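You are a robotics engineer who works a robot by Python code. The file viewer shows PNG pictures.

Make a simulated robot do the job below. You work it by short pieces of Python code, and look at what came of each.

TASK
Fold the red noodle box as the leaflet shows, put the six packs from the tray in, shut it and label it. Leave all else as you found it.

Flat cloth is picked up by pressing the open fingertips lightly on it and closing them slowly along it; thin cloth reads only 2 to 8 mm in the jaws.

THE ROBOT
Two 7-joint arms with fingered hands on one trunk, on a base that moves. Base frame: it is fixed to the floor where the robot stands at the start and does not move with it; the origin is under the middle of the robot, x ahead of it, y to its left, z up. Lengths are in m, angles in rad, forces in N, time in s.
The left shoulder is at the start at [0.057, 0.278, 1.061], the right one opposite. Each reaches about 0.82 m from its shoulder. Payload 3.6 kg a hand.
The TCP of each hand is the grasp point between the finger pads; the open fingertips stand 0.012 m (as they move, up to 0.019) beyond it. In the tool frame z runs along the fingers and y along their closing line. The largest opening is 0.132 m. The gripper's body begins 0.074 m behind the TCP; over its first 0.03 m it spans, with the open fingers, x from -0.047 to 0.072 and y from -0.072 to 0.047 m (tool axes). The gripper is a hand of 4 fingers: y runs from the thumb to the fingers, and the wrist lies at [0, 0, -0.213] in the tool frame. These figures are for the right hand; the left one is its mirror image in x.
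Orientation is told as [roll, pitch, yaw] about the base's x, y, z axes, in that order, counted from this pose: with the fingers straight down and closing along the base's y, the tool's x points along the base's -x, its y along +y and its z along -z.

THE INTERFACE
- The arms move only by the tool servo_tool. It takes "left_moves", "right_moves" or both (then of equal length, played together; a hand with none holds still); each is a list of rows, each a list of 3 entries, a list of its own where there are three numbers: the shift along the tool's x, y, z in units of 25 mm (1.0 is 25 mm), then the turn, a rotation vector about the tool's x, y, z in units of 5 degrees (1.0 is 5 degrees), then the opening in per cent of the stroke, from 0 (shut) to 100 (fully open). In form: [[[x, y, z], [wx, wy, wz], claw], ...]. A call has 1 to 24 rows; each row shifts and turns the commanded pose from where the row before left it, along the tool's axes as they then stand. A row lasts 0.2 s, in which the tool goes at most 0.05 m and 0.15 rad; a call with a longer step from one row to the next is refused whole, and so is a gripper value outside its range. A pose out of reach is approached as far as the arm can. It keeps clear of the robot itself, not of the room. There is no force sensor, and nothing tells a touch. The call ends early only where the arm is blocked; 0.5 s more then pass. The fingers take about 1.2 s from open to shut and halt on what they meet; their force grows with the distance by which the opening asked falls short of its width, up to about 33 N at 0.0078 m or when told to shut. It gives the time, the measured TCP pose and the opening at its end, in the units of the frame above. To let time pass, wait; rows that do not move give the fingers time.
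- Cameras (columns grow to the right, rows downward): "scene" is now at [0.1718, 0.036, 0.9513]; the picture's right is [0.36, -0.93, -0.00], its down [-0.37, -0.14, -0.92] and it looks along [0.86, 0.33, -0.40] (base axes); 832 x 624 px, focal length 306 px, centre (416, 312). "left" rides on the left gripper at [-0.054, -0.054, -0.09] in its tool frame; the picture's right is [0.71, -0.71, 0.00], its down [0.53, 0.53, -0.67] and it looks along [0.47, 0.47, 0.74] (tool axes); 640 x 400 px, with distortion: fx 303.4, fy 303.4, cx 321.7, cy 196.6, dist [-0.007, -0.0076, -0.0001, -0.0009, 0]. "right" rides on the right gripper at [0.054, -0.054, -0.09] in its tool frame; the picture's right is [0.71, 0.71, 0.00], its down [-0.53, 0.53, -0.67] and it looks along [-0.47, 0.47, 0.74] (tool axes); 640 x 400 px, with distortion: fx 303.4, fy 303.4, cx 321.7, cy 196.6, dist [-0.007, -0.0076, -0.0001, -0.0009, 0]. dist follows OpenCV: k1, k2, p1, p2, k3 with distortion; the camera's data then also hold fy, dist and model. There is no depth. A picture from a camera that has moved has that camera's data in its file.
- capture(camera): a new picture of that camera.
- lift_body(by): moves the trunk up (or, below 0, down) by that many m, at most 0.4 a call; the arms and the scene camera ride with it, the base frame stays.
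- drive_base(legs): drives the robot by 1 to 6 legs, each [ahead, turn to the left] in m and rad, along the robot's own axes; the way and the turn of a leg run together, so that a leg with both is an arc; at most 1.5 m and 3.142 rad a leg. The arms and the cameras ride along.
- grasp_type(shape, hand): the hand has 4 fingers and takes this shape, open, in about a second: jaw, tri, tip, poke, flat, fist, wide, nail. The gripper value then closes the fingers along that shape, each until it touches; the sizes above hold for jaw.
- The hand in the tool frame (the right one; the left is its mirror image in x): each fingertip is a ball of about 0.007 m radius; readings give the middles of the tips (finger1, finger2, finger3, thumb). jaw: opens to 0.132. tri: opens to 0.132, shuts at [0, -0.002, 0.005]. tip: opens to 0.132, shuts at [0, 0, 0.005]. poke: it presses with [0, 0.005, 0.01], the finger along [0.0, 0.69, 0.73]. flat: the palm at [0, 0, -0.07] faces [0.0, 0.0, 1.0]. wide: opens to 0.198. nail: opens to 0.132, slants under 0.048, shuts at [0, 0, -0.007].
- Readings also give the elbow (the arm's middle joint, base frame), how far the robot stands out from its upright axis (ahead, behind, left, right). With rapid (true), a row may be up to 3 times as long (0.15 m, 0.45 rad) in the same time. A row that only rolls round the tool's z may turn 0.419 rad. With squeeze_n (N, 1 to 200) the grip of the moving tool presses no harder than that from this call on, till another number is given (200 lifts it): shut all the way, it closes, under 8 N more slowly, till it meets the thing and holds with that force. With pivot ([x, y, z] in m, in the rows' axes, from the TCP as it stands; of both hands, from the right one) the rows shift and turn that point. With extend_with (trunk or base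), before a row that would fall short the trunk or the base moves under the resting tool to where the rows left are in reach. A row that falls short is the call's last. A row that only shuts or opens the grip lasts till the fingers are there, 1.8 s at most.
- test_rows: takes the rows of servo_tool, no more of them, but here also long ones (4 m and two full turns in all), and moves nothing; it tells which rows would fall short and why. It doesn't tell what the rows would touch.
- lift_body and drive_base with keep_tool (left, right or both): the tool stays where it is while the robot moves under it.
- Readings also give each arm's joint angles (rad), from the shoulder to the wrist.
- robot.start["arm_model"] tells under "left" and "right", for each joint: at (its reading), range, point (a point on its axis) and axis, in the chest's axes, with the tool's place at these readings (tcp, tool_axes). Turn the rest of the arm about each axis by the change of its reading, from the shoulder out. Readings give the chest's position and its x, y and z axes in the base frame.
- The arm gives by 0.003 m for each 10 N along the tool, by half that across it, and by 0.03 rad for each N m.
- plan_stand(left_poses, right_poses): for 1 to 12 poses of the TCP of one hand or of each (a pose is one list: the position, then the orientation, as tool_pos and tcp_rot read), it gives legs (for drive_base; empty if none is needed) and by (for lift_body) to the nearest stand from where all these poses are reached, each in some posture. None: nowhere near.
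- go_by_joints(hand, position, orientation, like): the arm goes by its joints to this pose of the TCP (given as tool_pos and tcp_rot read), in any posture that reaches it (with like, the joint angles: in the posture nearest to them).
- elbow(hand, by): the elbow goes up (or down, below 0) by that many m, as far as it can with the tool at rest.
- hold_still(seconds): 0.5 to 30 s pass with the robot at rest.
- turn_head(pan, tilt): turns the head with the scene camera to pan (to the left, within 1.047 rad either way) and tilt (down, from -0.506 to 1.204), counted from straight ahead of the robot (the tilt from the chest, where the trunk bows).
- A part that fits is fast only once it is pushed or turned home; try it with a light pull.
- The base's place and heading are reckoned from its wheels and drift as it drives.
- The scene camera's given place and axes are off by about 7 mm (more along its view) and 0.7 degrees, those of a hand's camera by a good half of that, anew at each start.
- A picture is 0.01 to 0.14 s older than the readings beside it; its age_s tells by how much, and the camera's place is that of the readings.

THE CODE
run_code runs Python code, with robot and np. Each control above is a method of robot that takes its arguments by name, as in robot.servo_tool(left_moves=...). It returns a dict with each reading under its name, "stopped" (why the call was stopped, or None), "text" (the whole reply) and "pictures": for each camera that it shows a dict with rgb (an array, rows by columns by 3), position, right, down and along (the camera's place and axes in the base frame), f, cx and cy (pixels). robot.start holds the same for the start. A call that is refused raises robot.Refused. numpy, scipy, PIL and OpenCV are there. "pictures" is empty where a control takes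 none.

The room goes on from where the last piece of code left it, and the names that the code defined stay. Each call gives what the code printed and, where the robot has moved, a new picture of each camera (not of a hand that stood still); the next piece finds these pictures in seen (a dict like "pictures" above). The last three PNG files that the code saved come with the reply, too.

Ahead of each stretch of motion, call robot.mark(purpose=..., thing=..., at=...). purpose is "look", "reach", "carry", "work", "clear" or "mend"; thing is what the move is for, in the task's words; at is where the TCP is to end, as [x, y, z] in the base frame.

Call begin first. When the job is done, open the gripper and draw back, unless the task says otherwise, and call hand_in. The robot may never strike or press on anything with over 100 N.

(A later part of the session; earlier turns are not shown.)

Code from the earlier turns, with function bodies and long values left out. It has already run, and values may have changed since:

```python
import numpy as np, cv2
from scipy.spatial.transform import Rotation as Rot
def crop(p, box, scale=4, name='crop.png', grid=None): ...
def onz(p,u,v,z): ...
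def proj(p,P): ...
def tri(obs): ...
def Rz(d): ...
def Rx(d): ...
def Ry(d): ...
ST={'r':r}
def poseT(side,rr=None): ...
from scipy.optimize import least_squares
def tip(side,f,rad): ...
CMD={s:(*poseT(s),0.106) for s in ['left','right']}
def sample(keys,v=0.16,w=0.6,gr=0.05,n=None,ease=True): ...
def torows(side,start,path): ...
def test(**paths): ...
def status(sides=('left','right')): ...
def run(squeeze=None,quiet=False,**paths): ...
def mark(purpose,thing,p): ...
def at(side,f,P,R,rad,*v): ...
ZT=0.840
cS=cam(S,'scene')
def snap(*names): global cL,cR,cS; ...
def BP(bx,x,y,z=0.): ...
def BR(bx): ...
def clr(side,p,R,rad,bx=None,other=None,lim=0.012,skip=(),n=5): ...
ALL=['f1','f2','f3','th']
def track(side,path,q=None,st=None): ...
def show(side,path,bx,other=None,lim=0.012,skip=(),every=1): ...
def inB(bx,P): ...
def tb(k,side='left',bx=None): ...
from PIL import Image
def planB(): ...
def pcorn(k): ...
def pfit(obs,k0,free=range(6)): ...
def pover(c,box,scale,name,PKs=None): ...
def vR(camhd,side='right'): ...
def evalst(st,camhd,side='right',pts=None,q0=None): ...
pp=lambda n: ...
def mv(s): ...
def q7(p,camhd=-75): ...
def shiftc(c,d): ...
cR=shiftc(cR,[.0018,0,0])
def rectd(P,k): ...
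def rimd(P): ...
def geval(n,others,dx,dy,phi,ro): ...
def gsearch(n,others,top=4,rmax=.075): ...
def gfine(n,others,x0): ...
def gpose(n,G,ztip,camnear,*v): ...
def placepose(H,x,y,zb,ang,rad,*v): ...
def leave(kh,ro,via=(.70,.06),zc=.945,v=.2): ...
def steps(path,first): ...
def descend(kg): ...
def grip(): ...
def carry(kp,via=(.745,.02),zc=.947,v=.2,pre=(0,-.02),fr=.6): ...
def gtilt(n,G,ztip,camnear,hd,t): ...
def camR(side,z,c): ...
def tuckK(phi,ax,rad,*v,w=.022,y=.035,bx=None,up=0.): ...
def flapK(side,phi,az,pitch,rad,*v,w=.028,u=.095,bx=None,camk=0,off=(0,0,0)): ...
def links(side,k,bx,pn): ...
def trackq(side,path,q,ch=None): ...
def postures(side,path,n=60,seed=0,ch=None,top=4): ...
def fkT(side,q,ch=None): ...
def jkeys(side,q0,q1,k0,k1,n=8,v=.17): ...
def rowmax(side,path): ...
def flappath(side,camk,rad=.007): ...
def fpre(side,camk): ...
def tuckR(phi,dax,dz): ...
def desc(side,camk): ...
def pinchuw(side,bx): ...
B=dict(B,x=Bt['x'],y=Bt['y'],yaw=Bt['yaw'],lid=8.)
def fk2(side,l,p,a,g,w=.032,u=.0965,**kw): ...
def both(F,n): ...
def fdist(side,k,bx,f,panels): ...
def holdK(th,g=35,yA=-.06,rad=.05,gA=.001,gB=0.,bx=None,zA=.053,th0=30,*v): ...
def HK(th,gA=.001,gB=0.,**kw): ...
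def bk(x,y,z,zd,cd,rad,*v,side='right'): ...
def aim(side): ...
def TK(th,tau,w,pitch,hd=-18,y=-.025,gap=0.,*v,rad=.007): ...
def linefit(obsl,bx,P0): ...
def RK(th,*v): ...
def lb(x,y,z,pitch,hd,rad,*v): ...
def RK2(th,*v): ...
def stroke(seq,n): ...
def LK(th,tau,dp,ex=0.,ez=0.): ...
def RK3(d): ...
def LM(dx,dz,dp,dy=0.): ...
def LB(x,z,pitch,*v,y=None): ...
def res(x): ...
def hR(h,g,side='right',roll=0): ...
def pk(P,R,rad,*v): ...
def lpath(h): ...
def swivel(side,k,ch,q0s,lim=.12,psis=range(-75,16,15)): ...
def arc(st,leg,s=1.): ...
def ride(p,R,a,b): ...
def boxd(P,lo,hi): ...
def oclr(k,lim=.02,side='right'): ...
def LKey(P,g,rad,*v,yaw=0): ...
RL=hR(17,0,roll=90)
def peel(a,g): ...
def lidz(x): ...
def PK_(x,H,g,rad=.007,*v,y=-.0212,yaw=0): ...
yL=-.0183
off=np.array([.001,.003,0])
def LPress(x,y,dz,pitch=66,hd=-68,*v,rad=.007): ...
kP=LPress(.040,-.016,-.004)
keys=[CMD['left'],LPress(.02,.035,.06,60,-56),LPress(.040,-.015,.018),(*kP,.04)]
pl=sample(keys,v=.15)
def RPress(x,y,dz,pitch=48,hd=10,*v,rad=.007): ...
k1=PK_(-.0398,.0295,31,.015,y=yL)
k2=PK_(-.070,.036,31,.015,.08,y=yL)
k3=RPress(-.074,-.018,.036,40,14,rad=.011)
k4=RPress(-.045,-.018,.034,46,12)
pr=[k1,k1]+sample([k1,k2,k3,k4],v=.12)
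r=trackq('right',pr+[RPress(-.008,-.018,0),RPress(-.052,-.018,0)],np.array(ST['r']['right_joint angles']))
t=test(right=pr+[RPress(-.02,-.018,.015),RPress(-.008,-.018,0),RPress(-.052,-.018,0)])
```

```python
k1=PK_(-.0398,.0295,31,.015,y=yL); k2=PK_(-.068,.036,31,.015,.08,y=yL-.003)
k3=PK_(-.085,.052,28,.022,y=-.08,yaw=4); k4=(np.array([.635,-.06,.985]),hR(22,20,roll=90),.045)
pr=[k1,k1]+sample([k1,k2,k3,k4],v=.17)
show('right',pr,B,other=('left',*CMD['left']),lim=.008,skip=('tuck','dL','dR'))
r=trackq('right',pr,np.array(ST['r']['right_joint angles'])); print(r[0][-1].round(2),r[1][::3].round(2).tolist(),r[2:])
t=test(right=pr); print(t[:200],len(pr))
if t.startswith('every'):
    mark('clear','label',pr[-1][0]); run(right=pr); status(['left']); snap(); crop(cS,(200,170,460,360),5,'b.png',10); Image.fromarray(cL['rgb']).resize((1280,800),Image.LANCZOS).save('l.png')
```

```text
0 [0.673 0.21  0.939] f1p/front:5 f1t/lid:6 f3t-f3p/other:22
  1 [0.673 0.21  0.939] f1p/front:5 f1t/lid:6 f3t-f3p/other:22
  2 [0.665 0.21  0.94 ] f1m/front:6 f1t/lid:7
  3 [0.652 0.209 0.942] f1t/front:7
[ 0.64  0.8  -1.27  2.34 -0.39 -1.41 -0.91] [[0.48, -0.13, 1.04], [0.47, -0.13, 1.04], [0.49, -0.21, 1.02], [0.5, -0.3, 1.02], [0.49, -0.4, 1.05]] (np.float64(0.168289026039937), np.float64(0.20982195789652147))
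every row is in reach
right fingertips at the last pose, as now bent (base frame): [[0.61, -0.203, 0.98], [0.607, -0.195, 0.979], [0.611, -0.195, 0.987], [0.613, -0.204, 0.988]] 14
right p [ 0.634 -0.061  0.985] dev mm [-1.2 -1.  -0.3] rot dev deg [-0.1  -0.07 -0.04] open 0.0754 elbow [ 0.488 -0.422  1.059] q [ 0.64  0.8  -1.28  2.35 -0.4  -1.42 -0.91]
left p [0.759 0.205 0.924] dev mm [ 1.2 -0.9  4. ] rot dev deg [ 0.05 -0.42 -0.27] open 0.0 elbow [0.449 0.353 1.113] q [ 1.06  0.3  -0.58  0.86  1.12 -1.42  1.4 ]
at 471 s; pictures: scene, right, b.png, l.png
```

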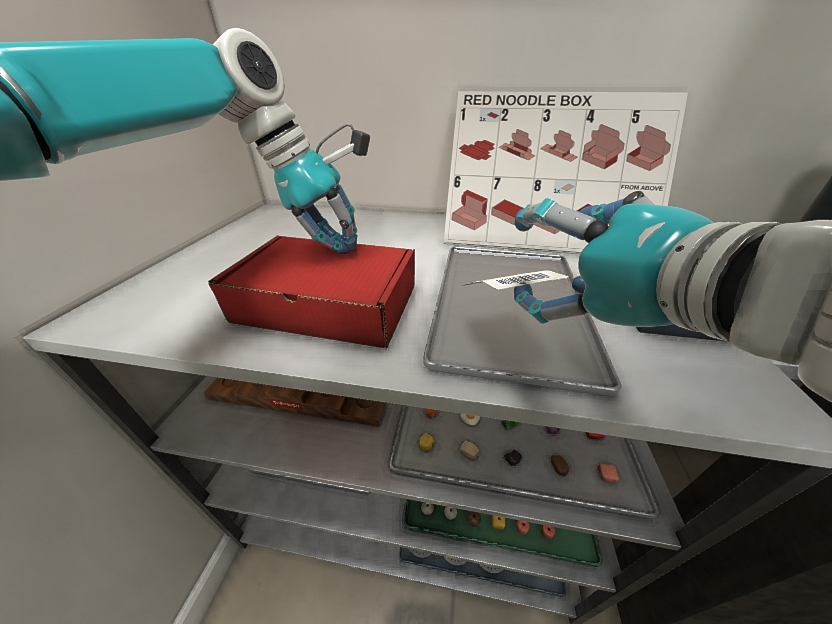

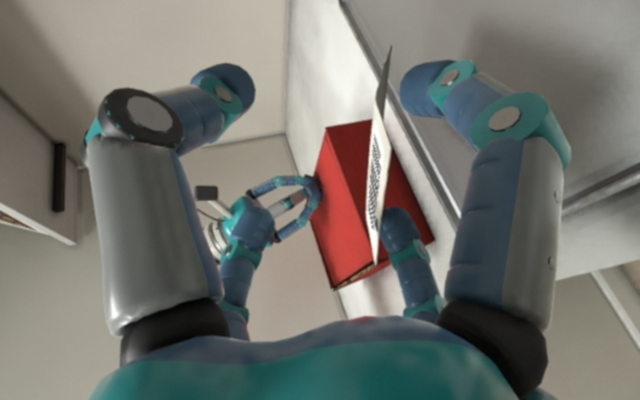

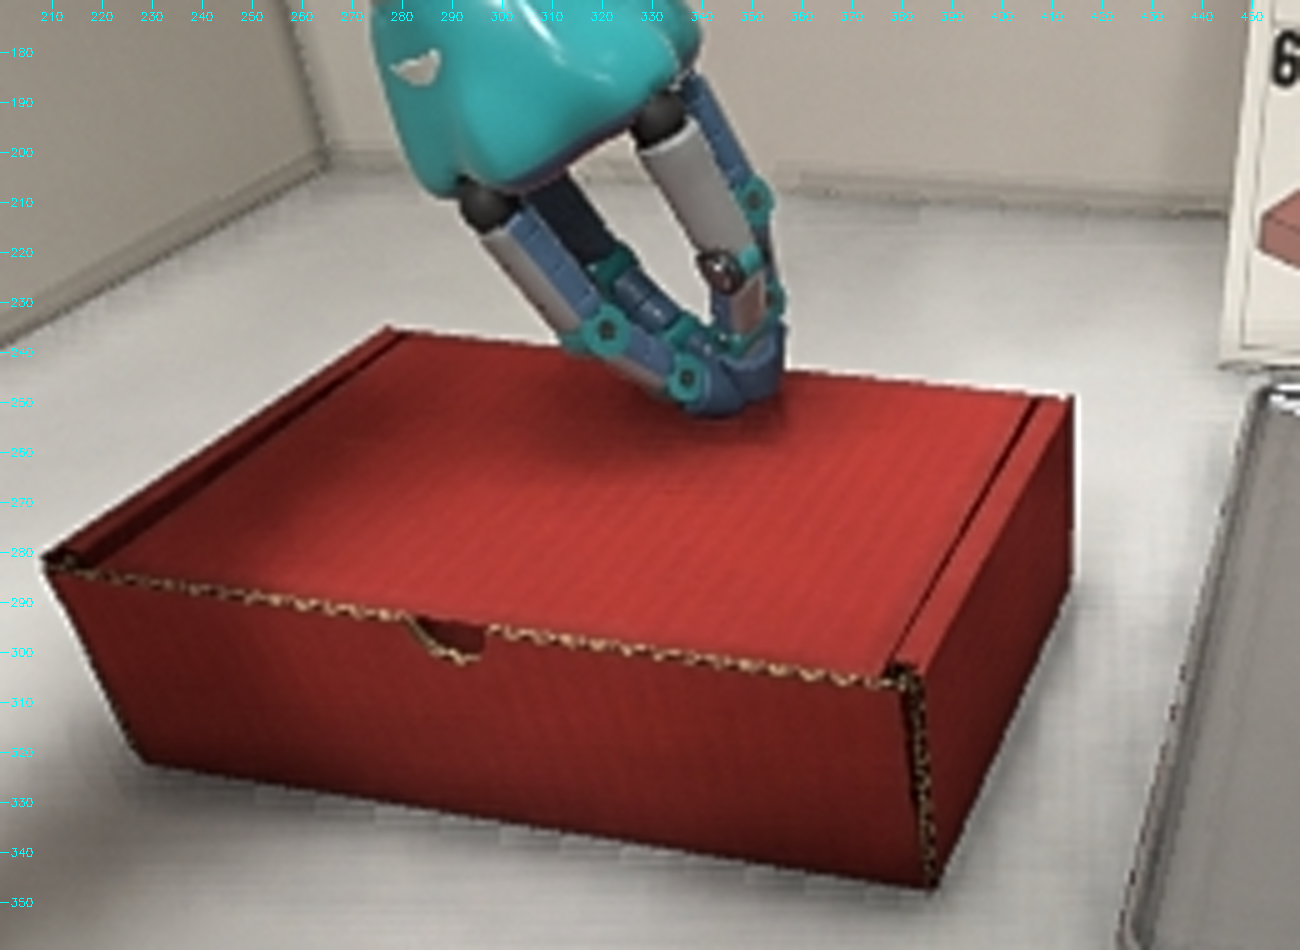

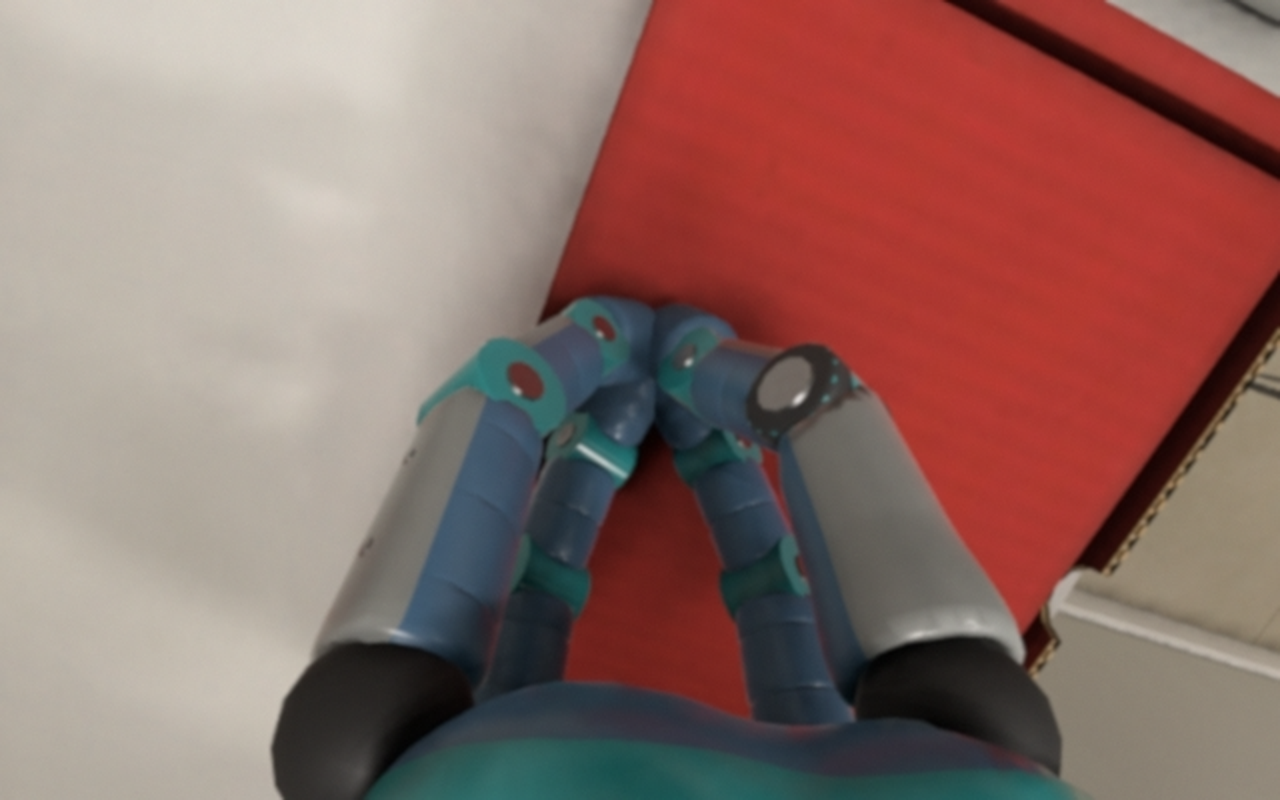

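```python
print(ST['r']['right_fingertips'])
crop(cS,(450,245,600,335),9,'a.png',10); crop(cR,(340,30,460,290),4,'b.png',10); crop(cR,(360,190,440,280),12,'c.png',10)
```

```text
[[0.0443, 0.0003, 0.0062], [0.0001, 0.0451, 0.0049], [-0.0438, 0.0001, 0.0049], [0.0002, -0.0449, 0.0047]]
at 471 s; pictures: a.png, b.png, c.png
```

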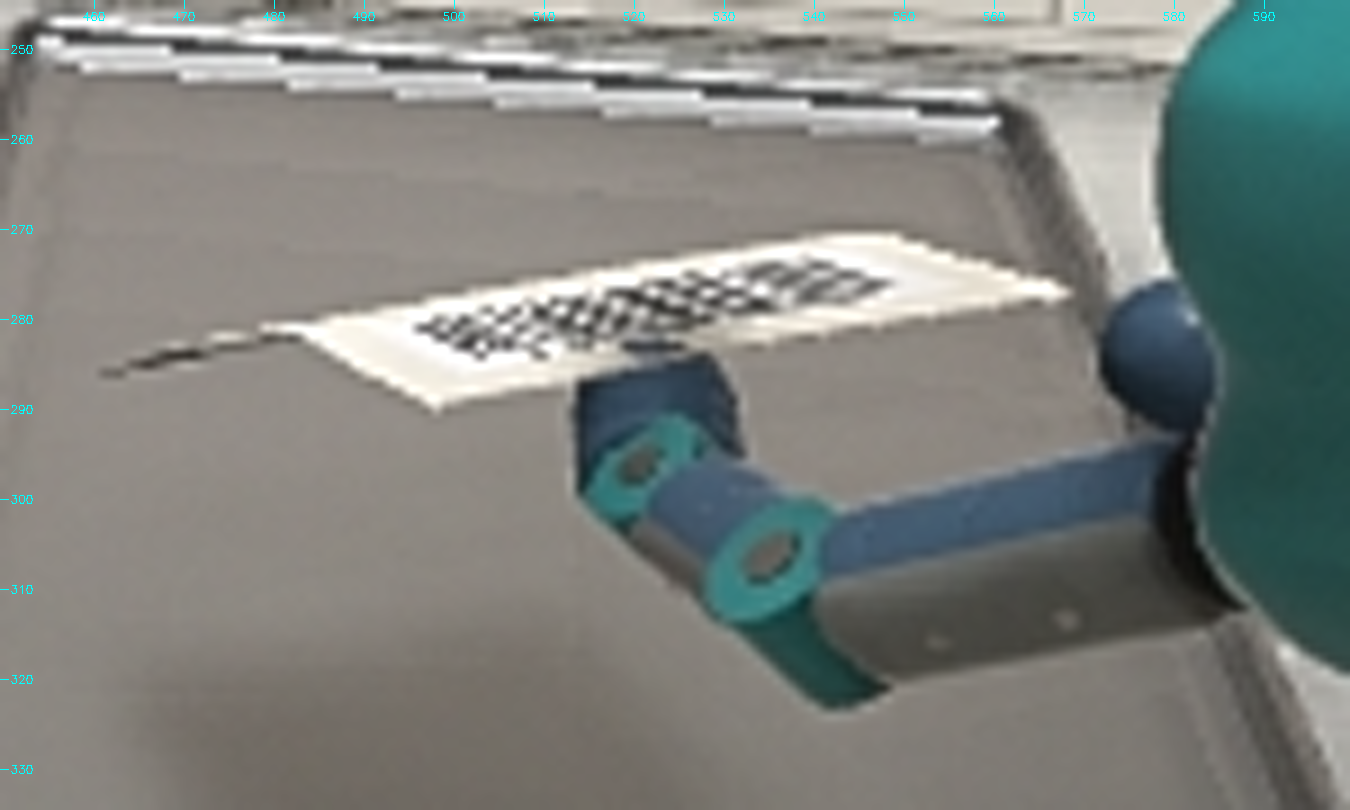

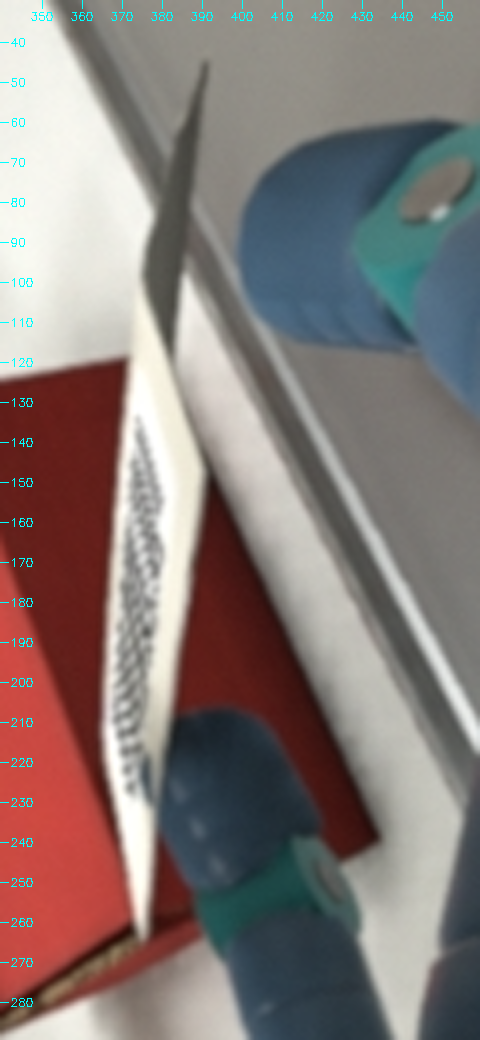

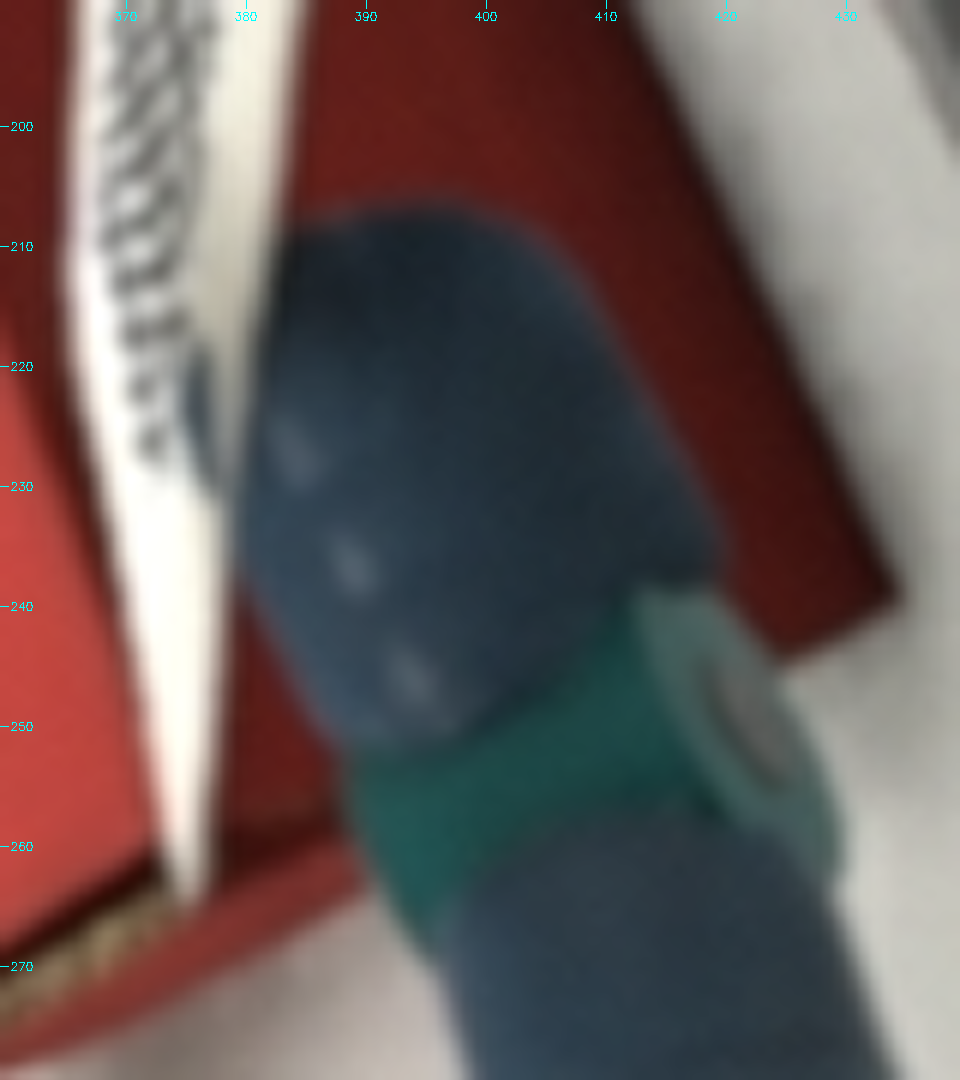

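```python
p,R=poseT('right'); t2=p+R@np.array(ST['r']['right_fingertips'][1])
C_={}
for n,a,b in [('nearL',(498.2,289.7),(375.5,264.5)),('nearR',(568.2,276.7),(390.7,147)),('h1R',(548.5,270),(375,100)),('h1L',(482.3,280.2),(365.5,218))]:
    P,e=tri([(cS,*a),(cR,*b)]); C_[n]=P; print(n,P.round(4),np.round(e,1))
ey=C_['nearL']-C_['nearR']; ey/=np.linalg.norm(ey); ex=(C_['h1R']+C_['h1L']-C_['nearL']-C_['nearR'])/2; print(np.linalg.norm(ex)); ex-=ey*(ex@ey); ex/=np.linalg.norm(ex); Rlab=np.stack([ex,ey,np.cross(ex,ey)],1)
print('f2 tip in label frame (from near edge middle)',(Rlab.T@(t2-(C_['nearL']+C_['nearR'])/2)).round(4)); print('label rel. to nominal, deg',np.degrees(Rot.from_matrix((R@RL.T).T@Rlab).as_rotvec()).round(1))
old=[(282.7,235),(406.3,247),(377.8,300.7),(222.5,281.3)]; new=[(281.1,236.3),(405.3,248.7),(376.1,303.7),(220.3,283.9)]
print([ (onz(cS,*b,.908)-onz(cS,*a,.908)).round(4).tolist() for a,b in zip(old,new)])
def longtest(side,k):
    rows=torows(side,CMD[side],k); return robot.test_rows(**{side+'_moves':rows})['text']
for g in (45,52,60):
    print(g,longtest('right',[PK_(-.04,.07,25,.015,y=yL),PK_(-.04,.03,35,.015,y=yL),PK_(-.036,.022,g,.015,y=yL),PK_(-.05,.018,g,.015,y=yL)])[:420],'\n')
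```

```text
nearL [ 0.605 -0.009  0.957] [0.4 0.8]
nearR [ 0.633 -0.077  0.962] [0.7 2. ]
h1R [ 0.665 -0.067  0.951] [0.6 1.4]
h1L [0.636 0.004 0.948] [1.  1.8]
0.03488652077411426
f2 tip in label frame (from near edge middle) [ 0.002  0.01  -0.005]
label rel. to nominal, deg [-2.8 -3.5 16.3]
[[-0.0056, -0.0002, 0.0], [-0.0064, 0.0004, 0.0], [-0.0063, 0.0003, 0.0], [-0.0063, -0.0015, 0.0]]
45 every row is in reach
right fingertips at the last pose, as now bent (base frame): [[0.675, 0.033, 0.895], [0.679, 0.094, 0.908], [0.721, 0.082, 0.952], [0.717, 0.02, 0.94]] 

52 every row is in reach
right fingertips at the last pose, as now bent (base frame): [[0.672, 0.034, 0.897], [0.677, 0.095, 0.912], [0.724, 0.081, 0.95], [0.719, 0.02, 0.936]] 

60 every row is in reach
right fingertips at the last pose, as now bent (base frame): [[0.669, 0.035, 0.899], [0.676, 0.095, 0.916], [0.728, 0.08, 0.947], [0.72, 0.019, 0.932]]
at 471 s; pictures: scene
```

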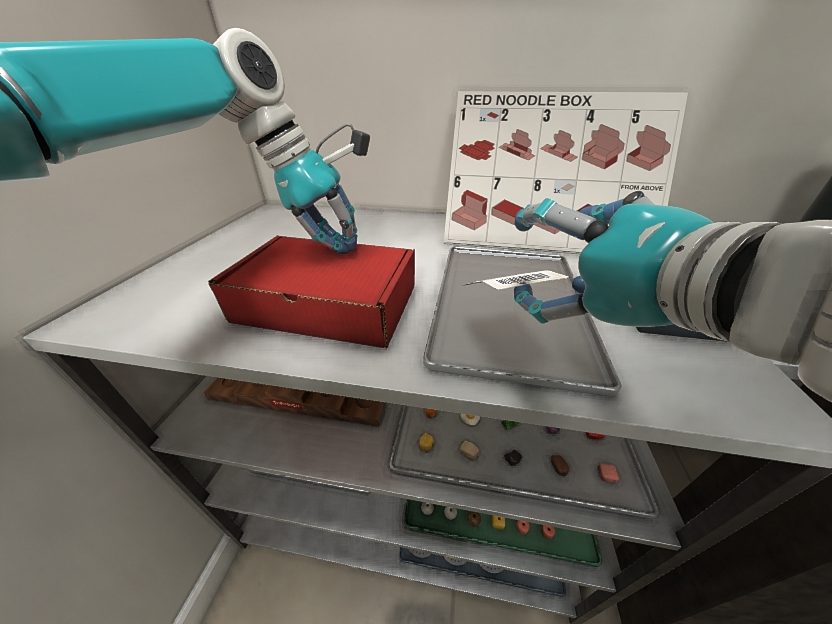

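```python
B.update(x=.7183-.0062,y=.2268); X,Y,Z=BR(B).T
def F2(x,y,H,g,yaw,rad,*v,roll=0): return at('right','f2',BP(B,x,y,lidz(x)+H),Rz(B['yaw'])@Ry(g)@Rx(roll)@Rz(yaw)@RL,rad,*v)
kV=LPress(.005,.085,.095,52,-42)
pl=sample([CMD['left'],(CMD['left'][0]+Z*.025+Y*.005,CMD['left'][1],.007,.1),kV],v=.16)
kA=F2(-.045,-.0096,.078,19,-6,.022)
pr=sample([CMD['right'],F2(-.058,-.15,.088,19,-2,.032),(*kA,.12)],v=.13,gr=.012)
pr=[CMD['right']]*2+pr
n=max(len(pl),len(pr)); pl+= [pl[-1]]*(n-len(pl)); pr+=[pr[-1]]*(n-len(pr))
for a,b in zip(pl,pr):
    c=clr('right',*b,B,('left',*a),lim=.015,skip=('tuck','dL','dR'))
    if c: print(c)
track('left',pl); t=test(left=pl,right=pr); print(t[:200],n)
if t.startswith('every'):
    mark('mend','label',pr[-1][0]); run(left=pl,right=pr); print(ST['r']['right_fingertips'])
    snap(); crop(cR,(280,0,460,290),4,'b.png',10); crop(cL,(160,0,640,300),3,'l.png',20)
```

```text
left rows 15 elbow y 0.354..0.460 z min 1.08 margin 0.55 (joint 6 row 1) err 0.0000 q end [ 0.78  0.61 -0.31  1.49  1.14 -1.43  1.9 ] max dq 0.15
every row is in reach
left fingertips at the last pose, as now bent (base frame): [[0.781, 0.138, 1.016], [0.777, 0.143, 1.011], [0.77, 0.14, 1.01], [0.774, 0.135, 1.015]]
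right fingertips at the last 15
left p [0.722 0.311 1.016] dev mm [-1.1  0.4 -2.9] rot dev deg [ 0.07 -0.26 -0.13] open 0.0 elbow [0.368 0.461 1.079] q [ 0.77  0.62 -0.32  1.51  1.15 -1.42  1.91]
right p [0.667 0.203 1.001] dev mm [-1.5 -0.7  1. ] rot dev deg [-0.2   0.2   0.21] open 0.0306 elbow [ 0.494 -0.117  1.077] q [ 1.05 -0.13 -1.26  1.3  -0.3  -1.61 -0.75]
[[0.0226, -0.0003, 0.005], [0.0001, 0.0207, 0.0053], [-0.0216, 0.0003, 0.0053], [-0.0007, -0.0221, 0.0053]]
at 476 s; pictures: scene, right, left, b.png, l.png
```

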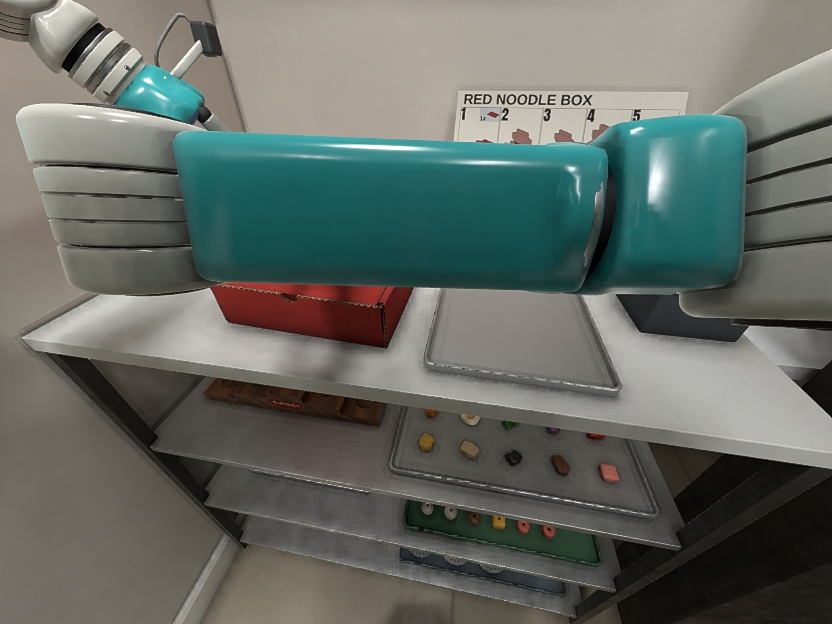

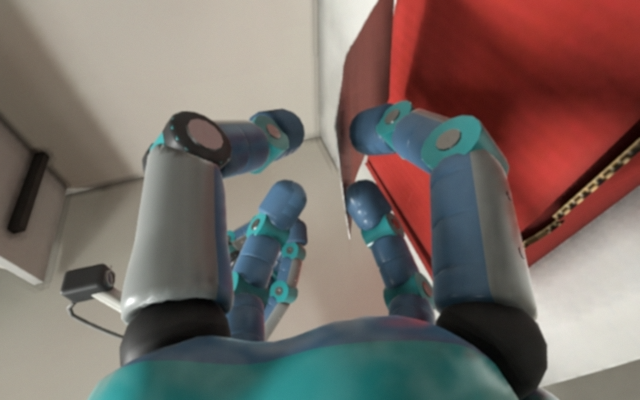

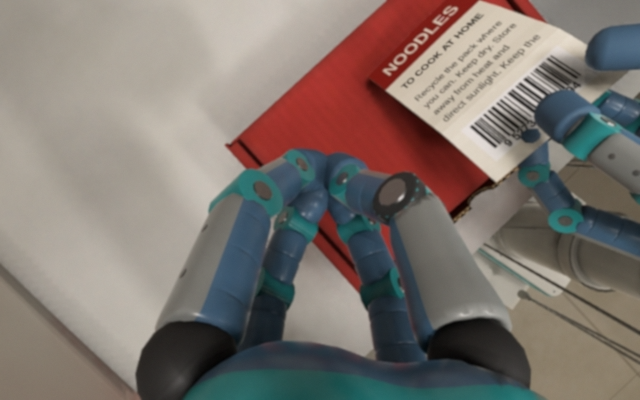

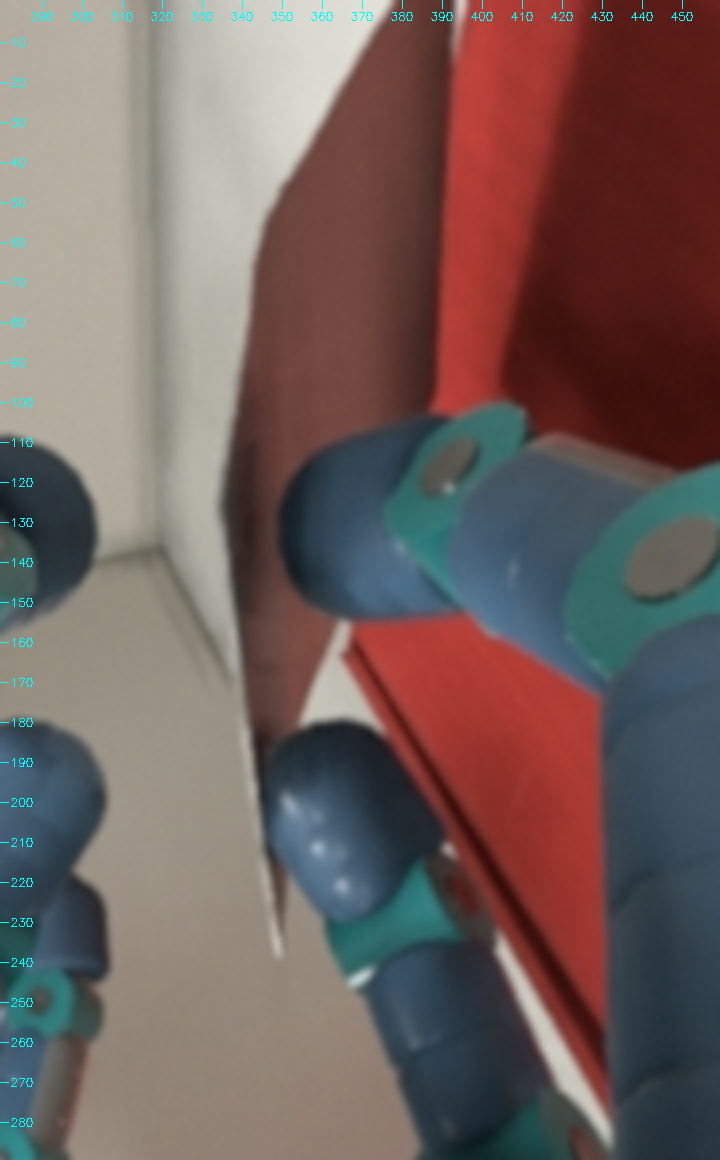

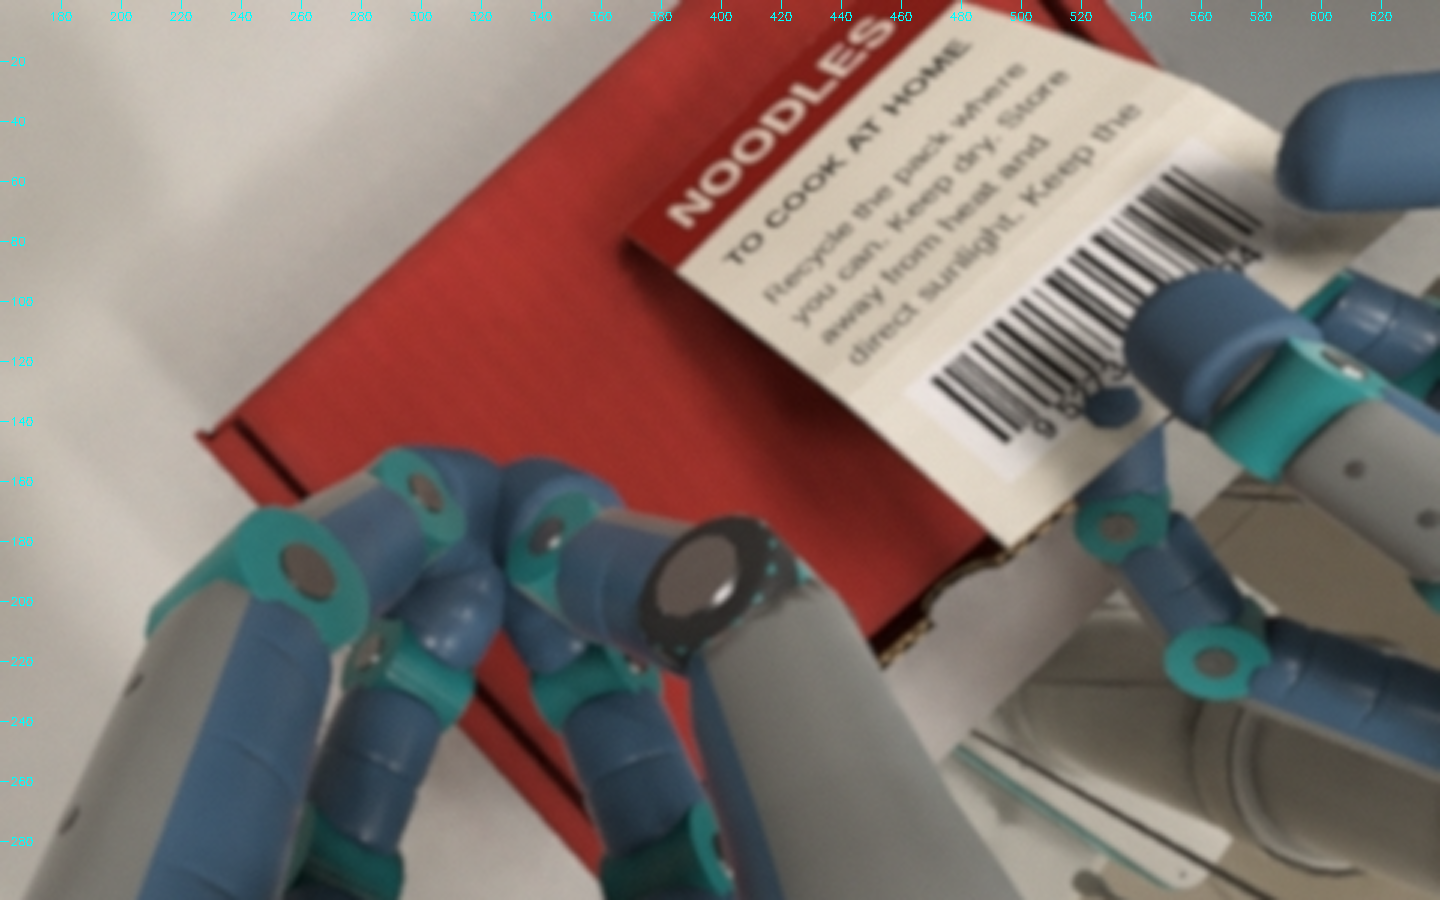

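```python
p,R=poseT('right'); t2=p+R@np.array(ST['r']['right_fingertips'][1]); print('f2',inB(B,t2).round(4))
C_={}
for n,a,b in [('nearL',(495.5,181.2),(349.5,238.8)),('h1R',(559.5,28.8),(345.8,55.8)),('farL',(366.8,76.8),(388.8,101))]:
    P,e=tri([(cL,*a),(cR,*b)]); C_[n]=inB(B,P)[0]; print(n,C_[n].round(4),np.round(e,1))
# label model: near-edge middle, yaw, roll, three row slopes
def labpt(x,s,w):
    Q=Rz(x[3])@Rx(x[4]); p=np.zeros(3); L=.039
    for i in range(3):
        d=min(max(s-i*L,0),L); p+=d*np.array([np.cos(np.radians(x[5+i])),0,-np.sin(np.radians(x[5+i]))])
    return BP(B,*(x[:3]+Q@(p+[0,w,0])))
W_=.0385
OBS=[(cL,0,W_,(495.5,181.2)),(cL,.117,W_,(366.8,76.8)),(cL,.039,W_,(438.8,128.8)),(cL,.039,-W_,(559.5,28.8)),(cL,.094,W_,(384.8,90.2)),(cL,.094,-W_,(484,-2)),(cR,0,W_,(349.5,238.8)),(cR,0,-W_,(334.8,125.8)),(cR,.039,-W_,(345.8,55.8)),(cR,.117,W_,(388.8,101))]
def labfit(OBS,x0):
    s=least_squares(lambda x:np.concatenate([proj(c,labpt(x,a,w))[0]-uv for c,a,w,uv in OBS]),x0,x_scale=[.01]*3+[5]*5,loss='soft_l1'); print(s.x.round(4),s.fun.round(1)); return s.x
xl=labfit(OBS,np.array([-.047,-.02,.152,0,0,22,38,42]))
for s_,w in ((.117,W_),(.117,-W_),(0,0)): print(inB(B,labpt(xl,s_,w)).round(4))
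print('lid BL by left cam',inB(B,onz(cL,238.3,138.8,ZT+.001+.0697)).round(4),'back edge',inB(B,onz(cL,385.5,0,ZT+.001+.0697)).round(4))
```

```text
f2 [[-0.046 -0.011  0.145]]
nearL [-0.048  0.019  0.146] [0. 0.]
h1R [-0.013 -0.058  0.14 ] [1.7 2. ]
farL [0.043 0.013 0.08 ] [0.6 0.6]
[-0.048 -0.019  0.151  1.173 -8.244 26.483 45.456 37.614] [ 0.5  0.1 -1.1 -2.5  1.4  2.5 -0.2 -3.6  0.1 -0.4 -5.5  2.  -0.3  0.1  0.2  1.  -0.3 -0.3  1.2 -4.8]
[[0.045 0.011 0.077]]
[[ 0.047 -0.065  0.089]]
[[-0.048 -0.019  0.151]]
lid BL by left cam [[0.074 0.111 0.07 ]] back edge [[ 0.076 -0.037  0.07 ]]
at 476 s; pictures: none, as the robot has not moved
```

```python
yF=-.0085
lay=[CMD['right'],F2(-.0345,yF,.0735,19,-6.5,.020,.05,roll=5.5),F2(-.034,yF,.064,19,-6.5,.019,.05,roll=5.5),F2(-.0415,yF,.049,21,-6.3,.018,.05,roll=5),F2(-.047,yF,.036,25,-6,.017,.05,roll=4.5),F2(-.0495,yF,.028,30,-6,.017,.04,roll=4)]
pr=sample(lay,v=.05,w=.3)
pr=[(p,R,.017 if i>0 else g) for i,(p,R,g) in enumerate(pr)]
for k in pr[-3:]: print(k[0].round(3),clr('right',*k,B,lim=.02,skip=('tuck','dL','dR')))
t=test(right=pr); print(t[:130],len(pr))
if t.startswith('every'):
    mark('mend','label',pr[-1][0]); run(right=pr); print(ST['r']['right_fingertips'])
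    snap(); crop(cR,(240,0,460,290),4,'b.png',10); crop(cL,(160,0,640,300),3,'l.png',20)
```

```text
[0.666 0.207 0.953] f1p/front:14 f1t/lid:17
[0.665 0.207 0.948] f1p/front:12 f1t/lid:13
[0.665 0.208 0.946] f1m/front:11 f1t/lid:12
every row is in reach
right fingertips at the last pose, as now bent (base frame): [[0.689, 0.042, 0.926], [0.694, 0.071, 0.931],  9
right p [0.666 0.208 0.944] dev mm [ 1.4  0.5 -1.6] rot dev deg [-0.27 -0.    0.01] open 0.0193 elbow [ 0.504 -0.103  1.094] q [ 1.14 -0.13 -1.38  1.2  -0.02 -1.52 -0.51]
[[0.0156, 0.0002, 0.005], [-0.0011, 0.0174, 0.0056], [-0.0157, 0.0002, 0.0052], [-0.0003, -0.0161, 0.0054]]
at 479 s; pictures: scene, right, b.png, l.png
```

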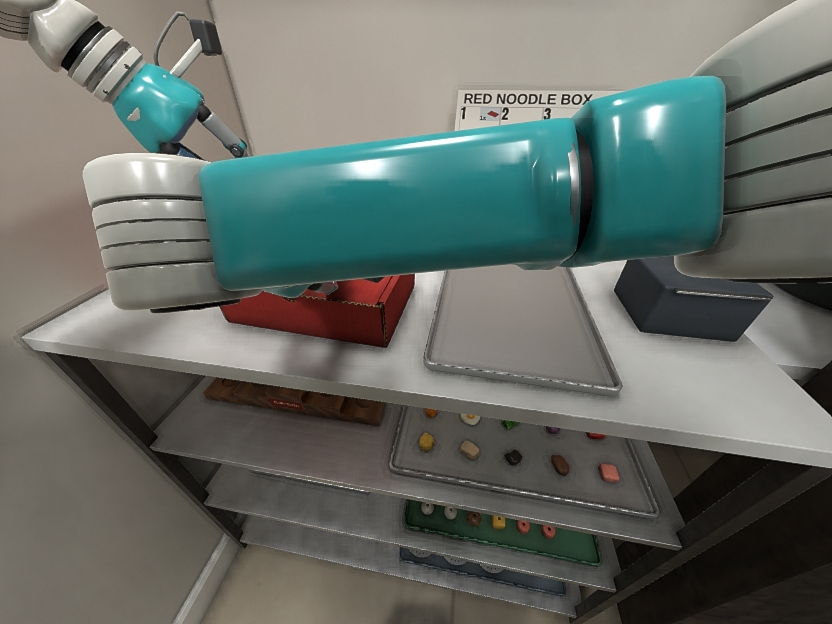

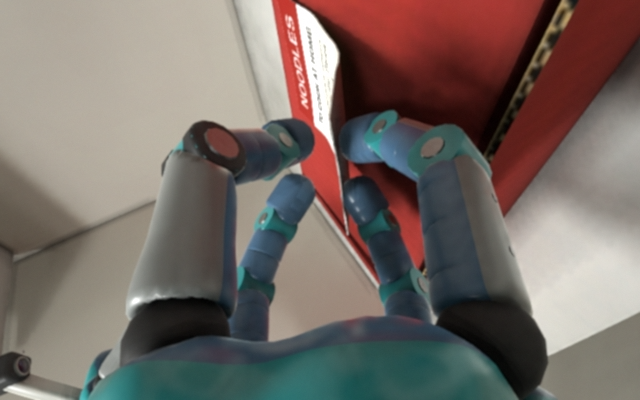

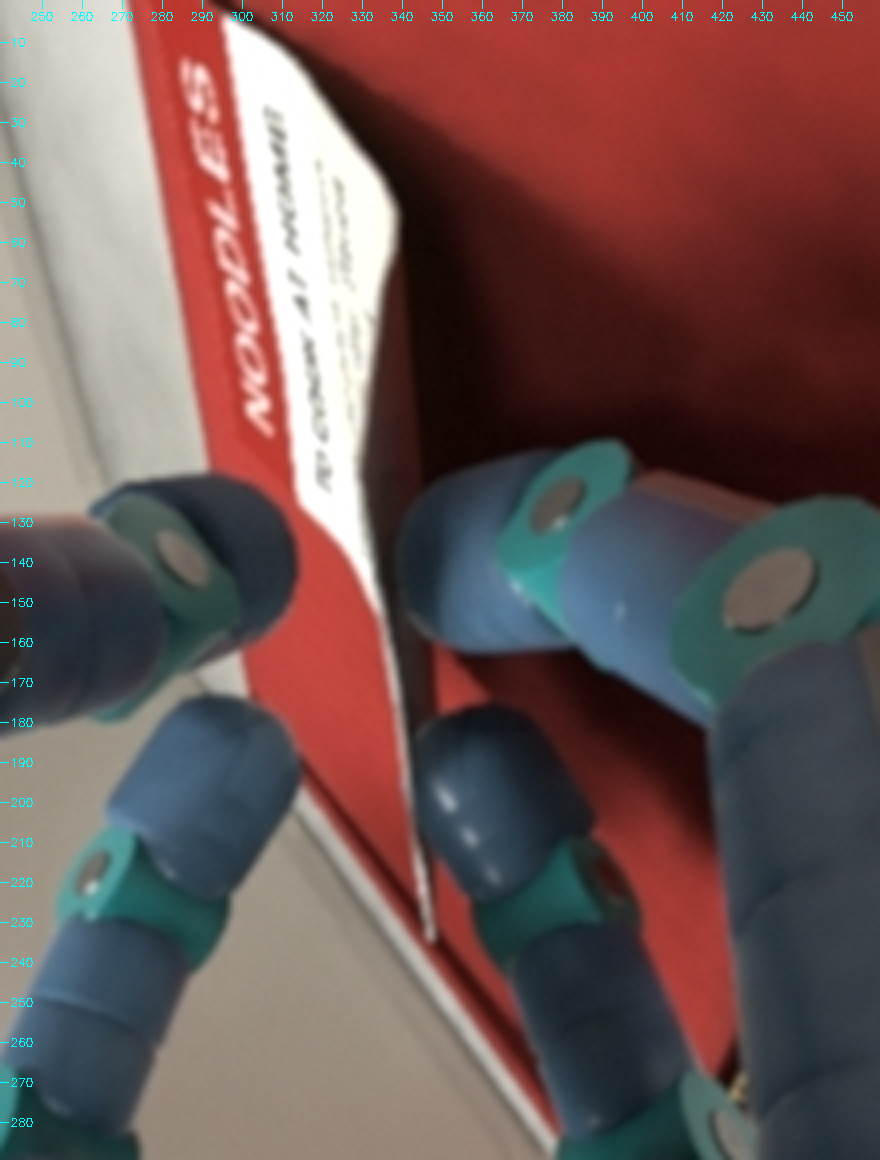

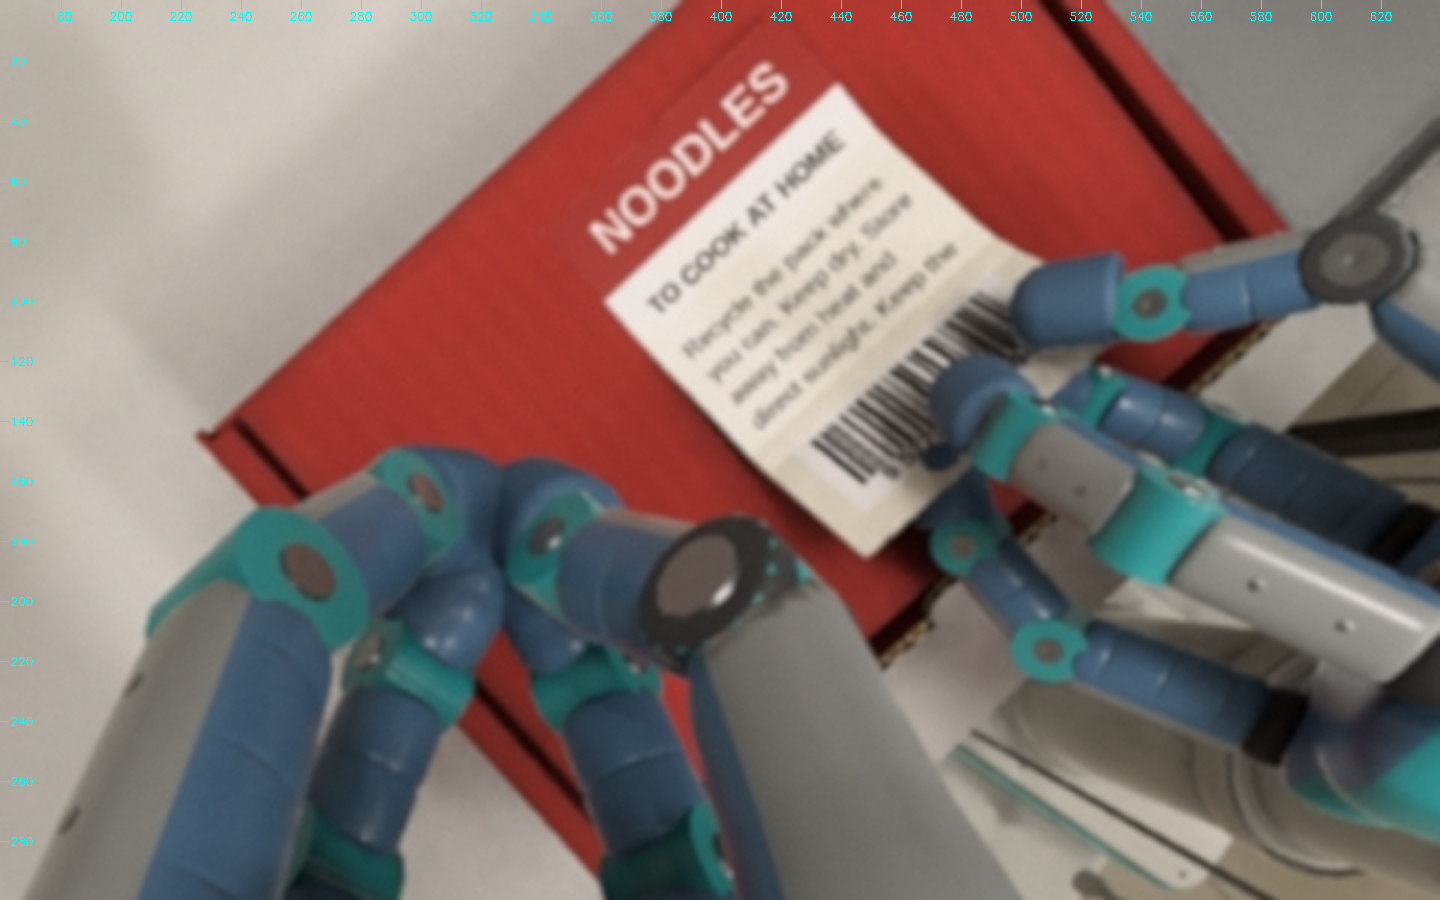

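```python
for n,uv,z in [('farL',(343.2,75.5),.0697),('farR',(417.8,6.8),.0697),('hdrL',(360.8,100.2),.070),('hdrR',(438.8,26.8),.070),('lidBL',(238.3,138.8),.0697),('back',(385.5,0),.0697),('lidR1',(506.8,-.5),.068),('lidR2',(566.8,78.8),.066),('front',(449,212.5),.0655)]: print(n,inB(B,onz(cL,*uv,ZT+.001+z))[0].round(4))
OBS=[(cL,0,W_,(448.5,185)),(cL,.117,W_,(343.2,75.5)),(cL,.117,-W_,(417.8,6.8)),(cL,.094,W_,(360.8,100.2)),(cL,.094,-W_,(438.8,26.8)),(cR,0,W_,(347.3,235)),(cR,0,-W_,(329.5,117)),(cR,.039,-W_,(339,52)),(cR,.094,W_,(314,125.5)),(cR,.094,-W_,(295.5,5))]
xl=labfit(OBS,np.array([-.05,-.02,.10,0,0,35,15,0]))
for hd,pt in ((-85,62),(-75,64)):
  for x in (.04,.003):
    k=LPress(x,-.018,-.004,pt,hd); print(hd,x,clr('left',*k,B,('right',*CMD['right']),lim=.02,skip=('tuck','dL','dR','lid')),'|',clr('left',*k,B,('right',*F2(-.052,yF,.017,42,-6,.017,roll=4)),lim=.02,skip=('tuck','dL','dR','lid')))
    track('left',sample([CMD['left'],k]))
for H,g in ((.02,36),(.017,42),(.014,48),(.013,55)): print(H,g,clr('right',*F2(-.052,yF,H,g,-6,.017,roll=3),B,lim=.02,skip=('tuck','dL','dR')))
```

```text
farL [0.057 0.022 0.07 ]
farR [ 0.057 -0.051  0.07 ]
hdrL [0.035 0.024 0.07 ]
hdrR [ 0.036 -0.053  0.07 ]
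lidBL [0.075 0.111 0.07 ]
back [ 0.076 -0.037  0.07 ]
lidR1 [ 0.018 -0.105  0.068]
lidR2 [-0.056 -0.103  0.066]
front [-0.074  0.029  0.066]
[ -0.048  -0.015   0.099   1.675  -3.635  36.098  17.498 -16.63 ] [ 1.4 -0.1 -3.6  0.9  2.  -9.8 -1.   0.5 -0.7 -2.1 -1.4  0.1  0.6  0.5  0.2 -0.2  3.5 -0.3  0.  -0. ]
-85 0.04 f2m/back:16 thp-tht/other:30 | f2m/back:16 thp-tht/other:33
left rows 8 elbow y 0.339..0.457 z min 1.08 margin 0.54 (joint 6 row 6) err 0.0001 q end [ 1.13  0.26 -0.58  0.63  1.26 -1.46  0.98] max dq 0.17
-85 0.003 thp-tht/other:-5 | thm-tht/other:1
left rows 8 elbow y 0.380..0.459 z min 1.08 margin 0.50 (joint 6 row 7) err 0.0000 q end [ 0.98  0.37 -0.59  1.01  1.26 -1.51  1.15] max dq 0.11
-75 0.04 f2t/back:19 f3p-f3t/other:30 | f2t/back:19 f3p-f3t/other:26
left rows 7 elbow y 0.356..0.456 z min 1.08 margin 0.57 (joint 6 row 4) err 0.0001 q end [ 1.06  0.3  -0.59  0.83  1.19 -1.43  1.25] max dq 0.14
-75 0.003 thp-tht/other:-3 | thp-tht/other:1
left rows 7 elbow y 0.388..0.458 z min 1.08 margin 0.53 (joint 6 row 6) err 0.0000 q end [ 0.93  0.39 -0.59  1.13  1.18 -1.47  1.39] max dq 0.09
0.02 36 f1t/lid:5 f1m/front:6
0.017 42 f1t/lid:3 f1m/front:5
0.014 48 f1t/lid:0 f1m/front:5
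0.013 55 f1t/lid:-1 f1m/front:6
at 479 s; pictures: none, as the robot has not moved
```

```python
kR=[F2(-.052,yF,.0175,42,-6,.017,roll=3),F2(-.054,yF,.015,50,-6,.017,roll=2),F2(-.062,yF,.015,50,-6,.017,roll=2)]
for hd,pt,x,y,rad in ((-88,62,.026,-.010,.024),(-88,56,.026,-.008,.024),(-88,56,.025,-.004,.02),(-80,60,.026,-.008,.022)):
    k=LPress(x,y,-.004,pt,hd,rad=rad); print(hd,pt,tb(k),[clr('left',*k,None,('right',*r),lim=.02) for r in [CMD['right']]+kR])
    track('left',sample([CMD['left'],k]))
print(longtest('right',kR)[:200])
```

```text
-88 62 [[0.044, -0.039, 0.088], [0.043, -0.009, 0.072], [0.009, -0.011, 0.072], [0.01, -0.041, 0.088]] ['thp-tht/other:14', 'thm-tht/other:16', 'thm-tht/other:15', 'thm-tht/other:23']
left rows 9 elbow y 0.352..0.458 z min 1.08 margin 0.50 (joint 6 row 8) err 0.0001 q end [ 1.09  0.3  -0.59  0.76  1.27 -1.51  1.  ] max dq 0.12
-88 56 [[0.044, -0.036, 0.091], [0.043, -0.007, 0.072], [0.009, -0.009, 0.072], [0.01, -0.037, 0.091]] ['thm-tht/other:15', 'thm-tht/other:17', 'tht-tht/other:17', 'thm-tht/other:24']
left rows 8 elbow y 0.355..0.458 z min 1.08 margin 0.50 (joint 6 row 7) err 0.0001 q end [ 1.08  0.3  -0.54  0.7   1.34 -1.51  0.92] max dq 0.15
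-88 56 [[0.04, -0.027, 0.088], [0.039, -0.004, 0.072], [0.011, -0.004, 0.072], [0.012, -0.028, 0.088]] ['thm-tht/other:16', 'tht-tht/other:19', 'tht-tht/other:19', 'thm-tht/other:27']
left rows 8 elbow y 0.358..0.458 z min 1.08 margin 0.50 (joint 6 row 7) err 0.0001 q end [ 1.08  0.31 -0.53  0.7   1.34 -1.51  0.91] max dq 0.15
-80 60 [[0.046, -0.032, 0.088], [0.041, -0.005, 0.072], [0.011, -0.011, 0.072], [0.015, -0.037, 0.088]] ['thp-tht/other:18', 'f3p-f3t/other:20', 'f3p-f3t/other:18', 'f3p-f3t/other:23']
left rows 7 elbow y 0.367..0.457 z min 1.08 margin 0.54 (joint 6 row 6) err 0.0001 q end [ 1.03  0.33 -0.56  0.88  1.26 -1.46  1.16] max dq 0.13
every row is in reach
right fingertips at the last pose, as now bent (base frame): [[0.679, 0.048, 0.916], [0.683, 0.074, 0.918], [0.7, 0.065, 0.935], [0.696, 0.043, 0.931]]
at 479 s; pictures: scene
```

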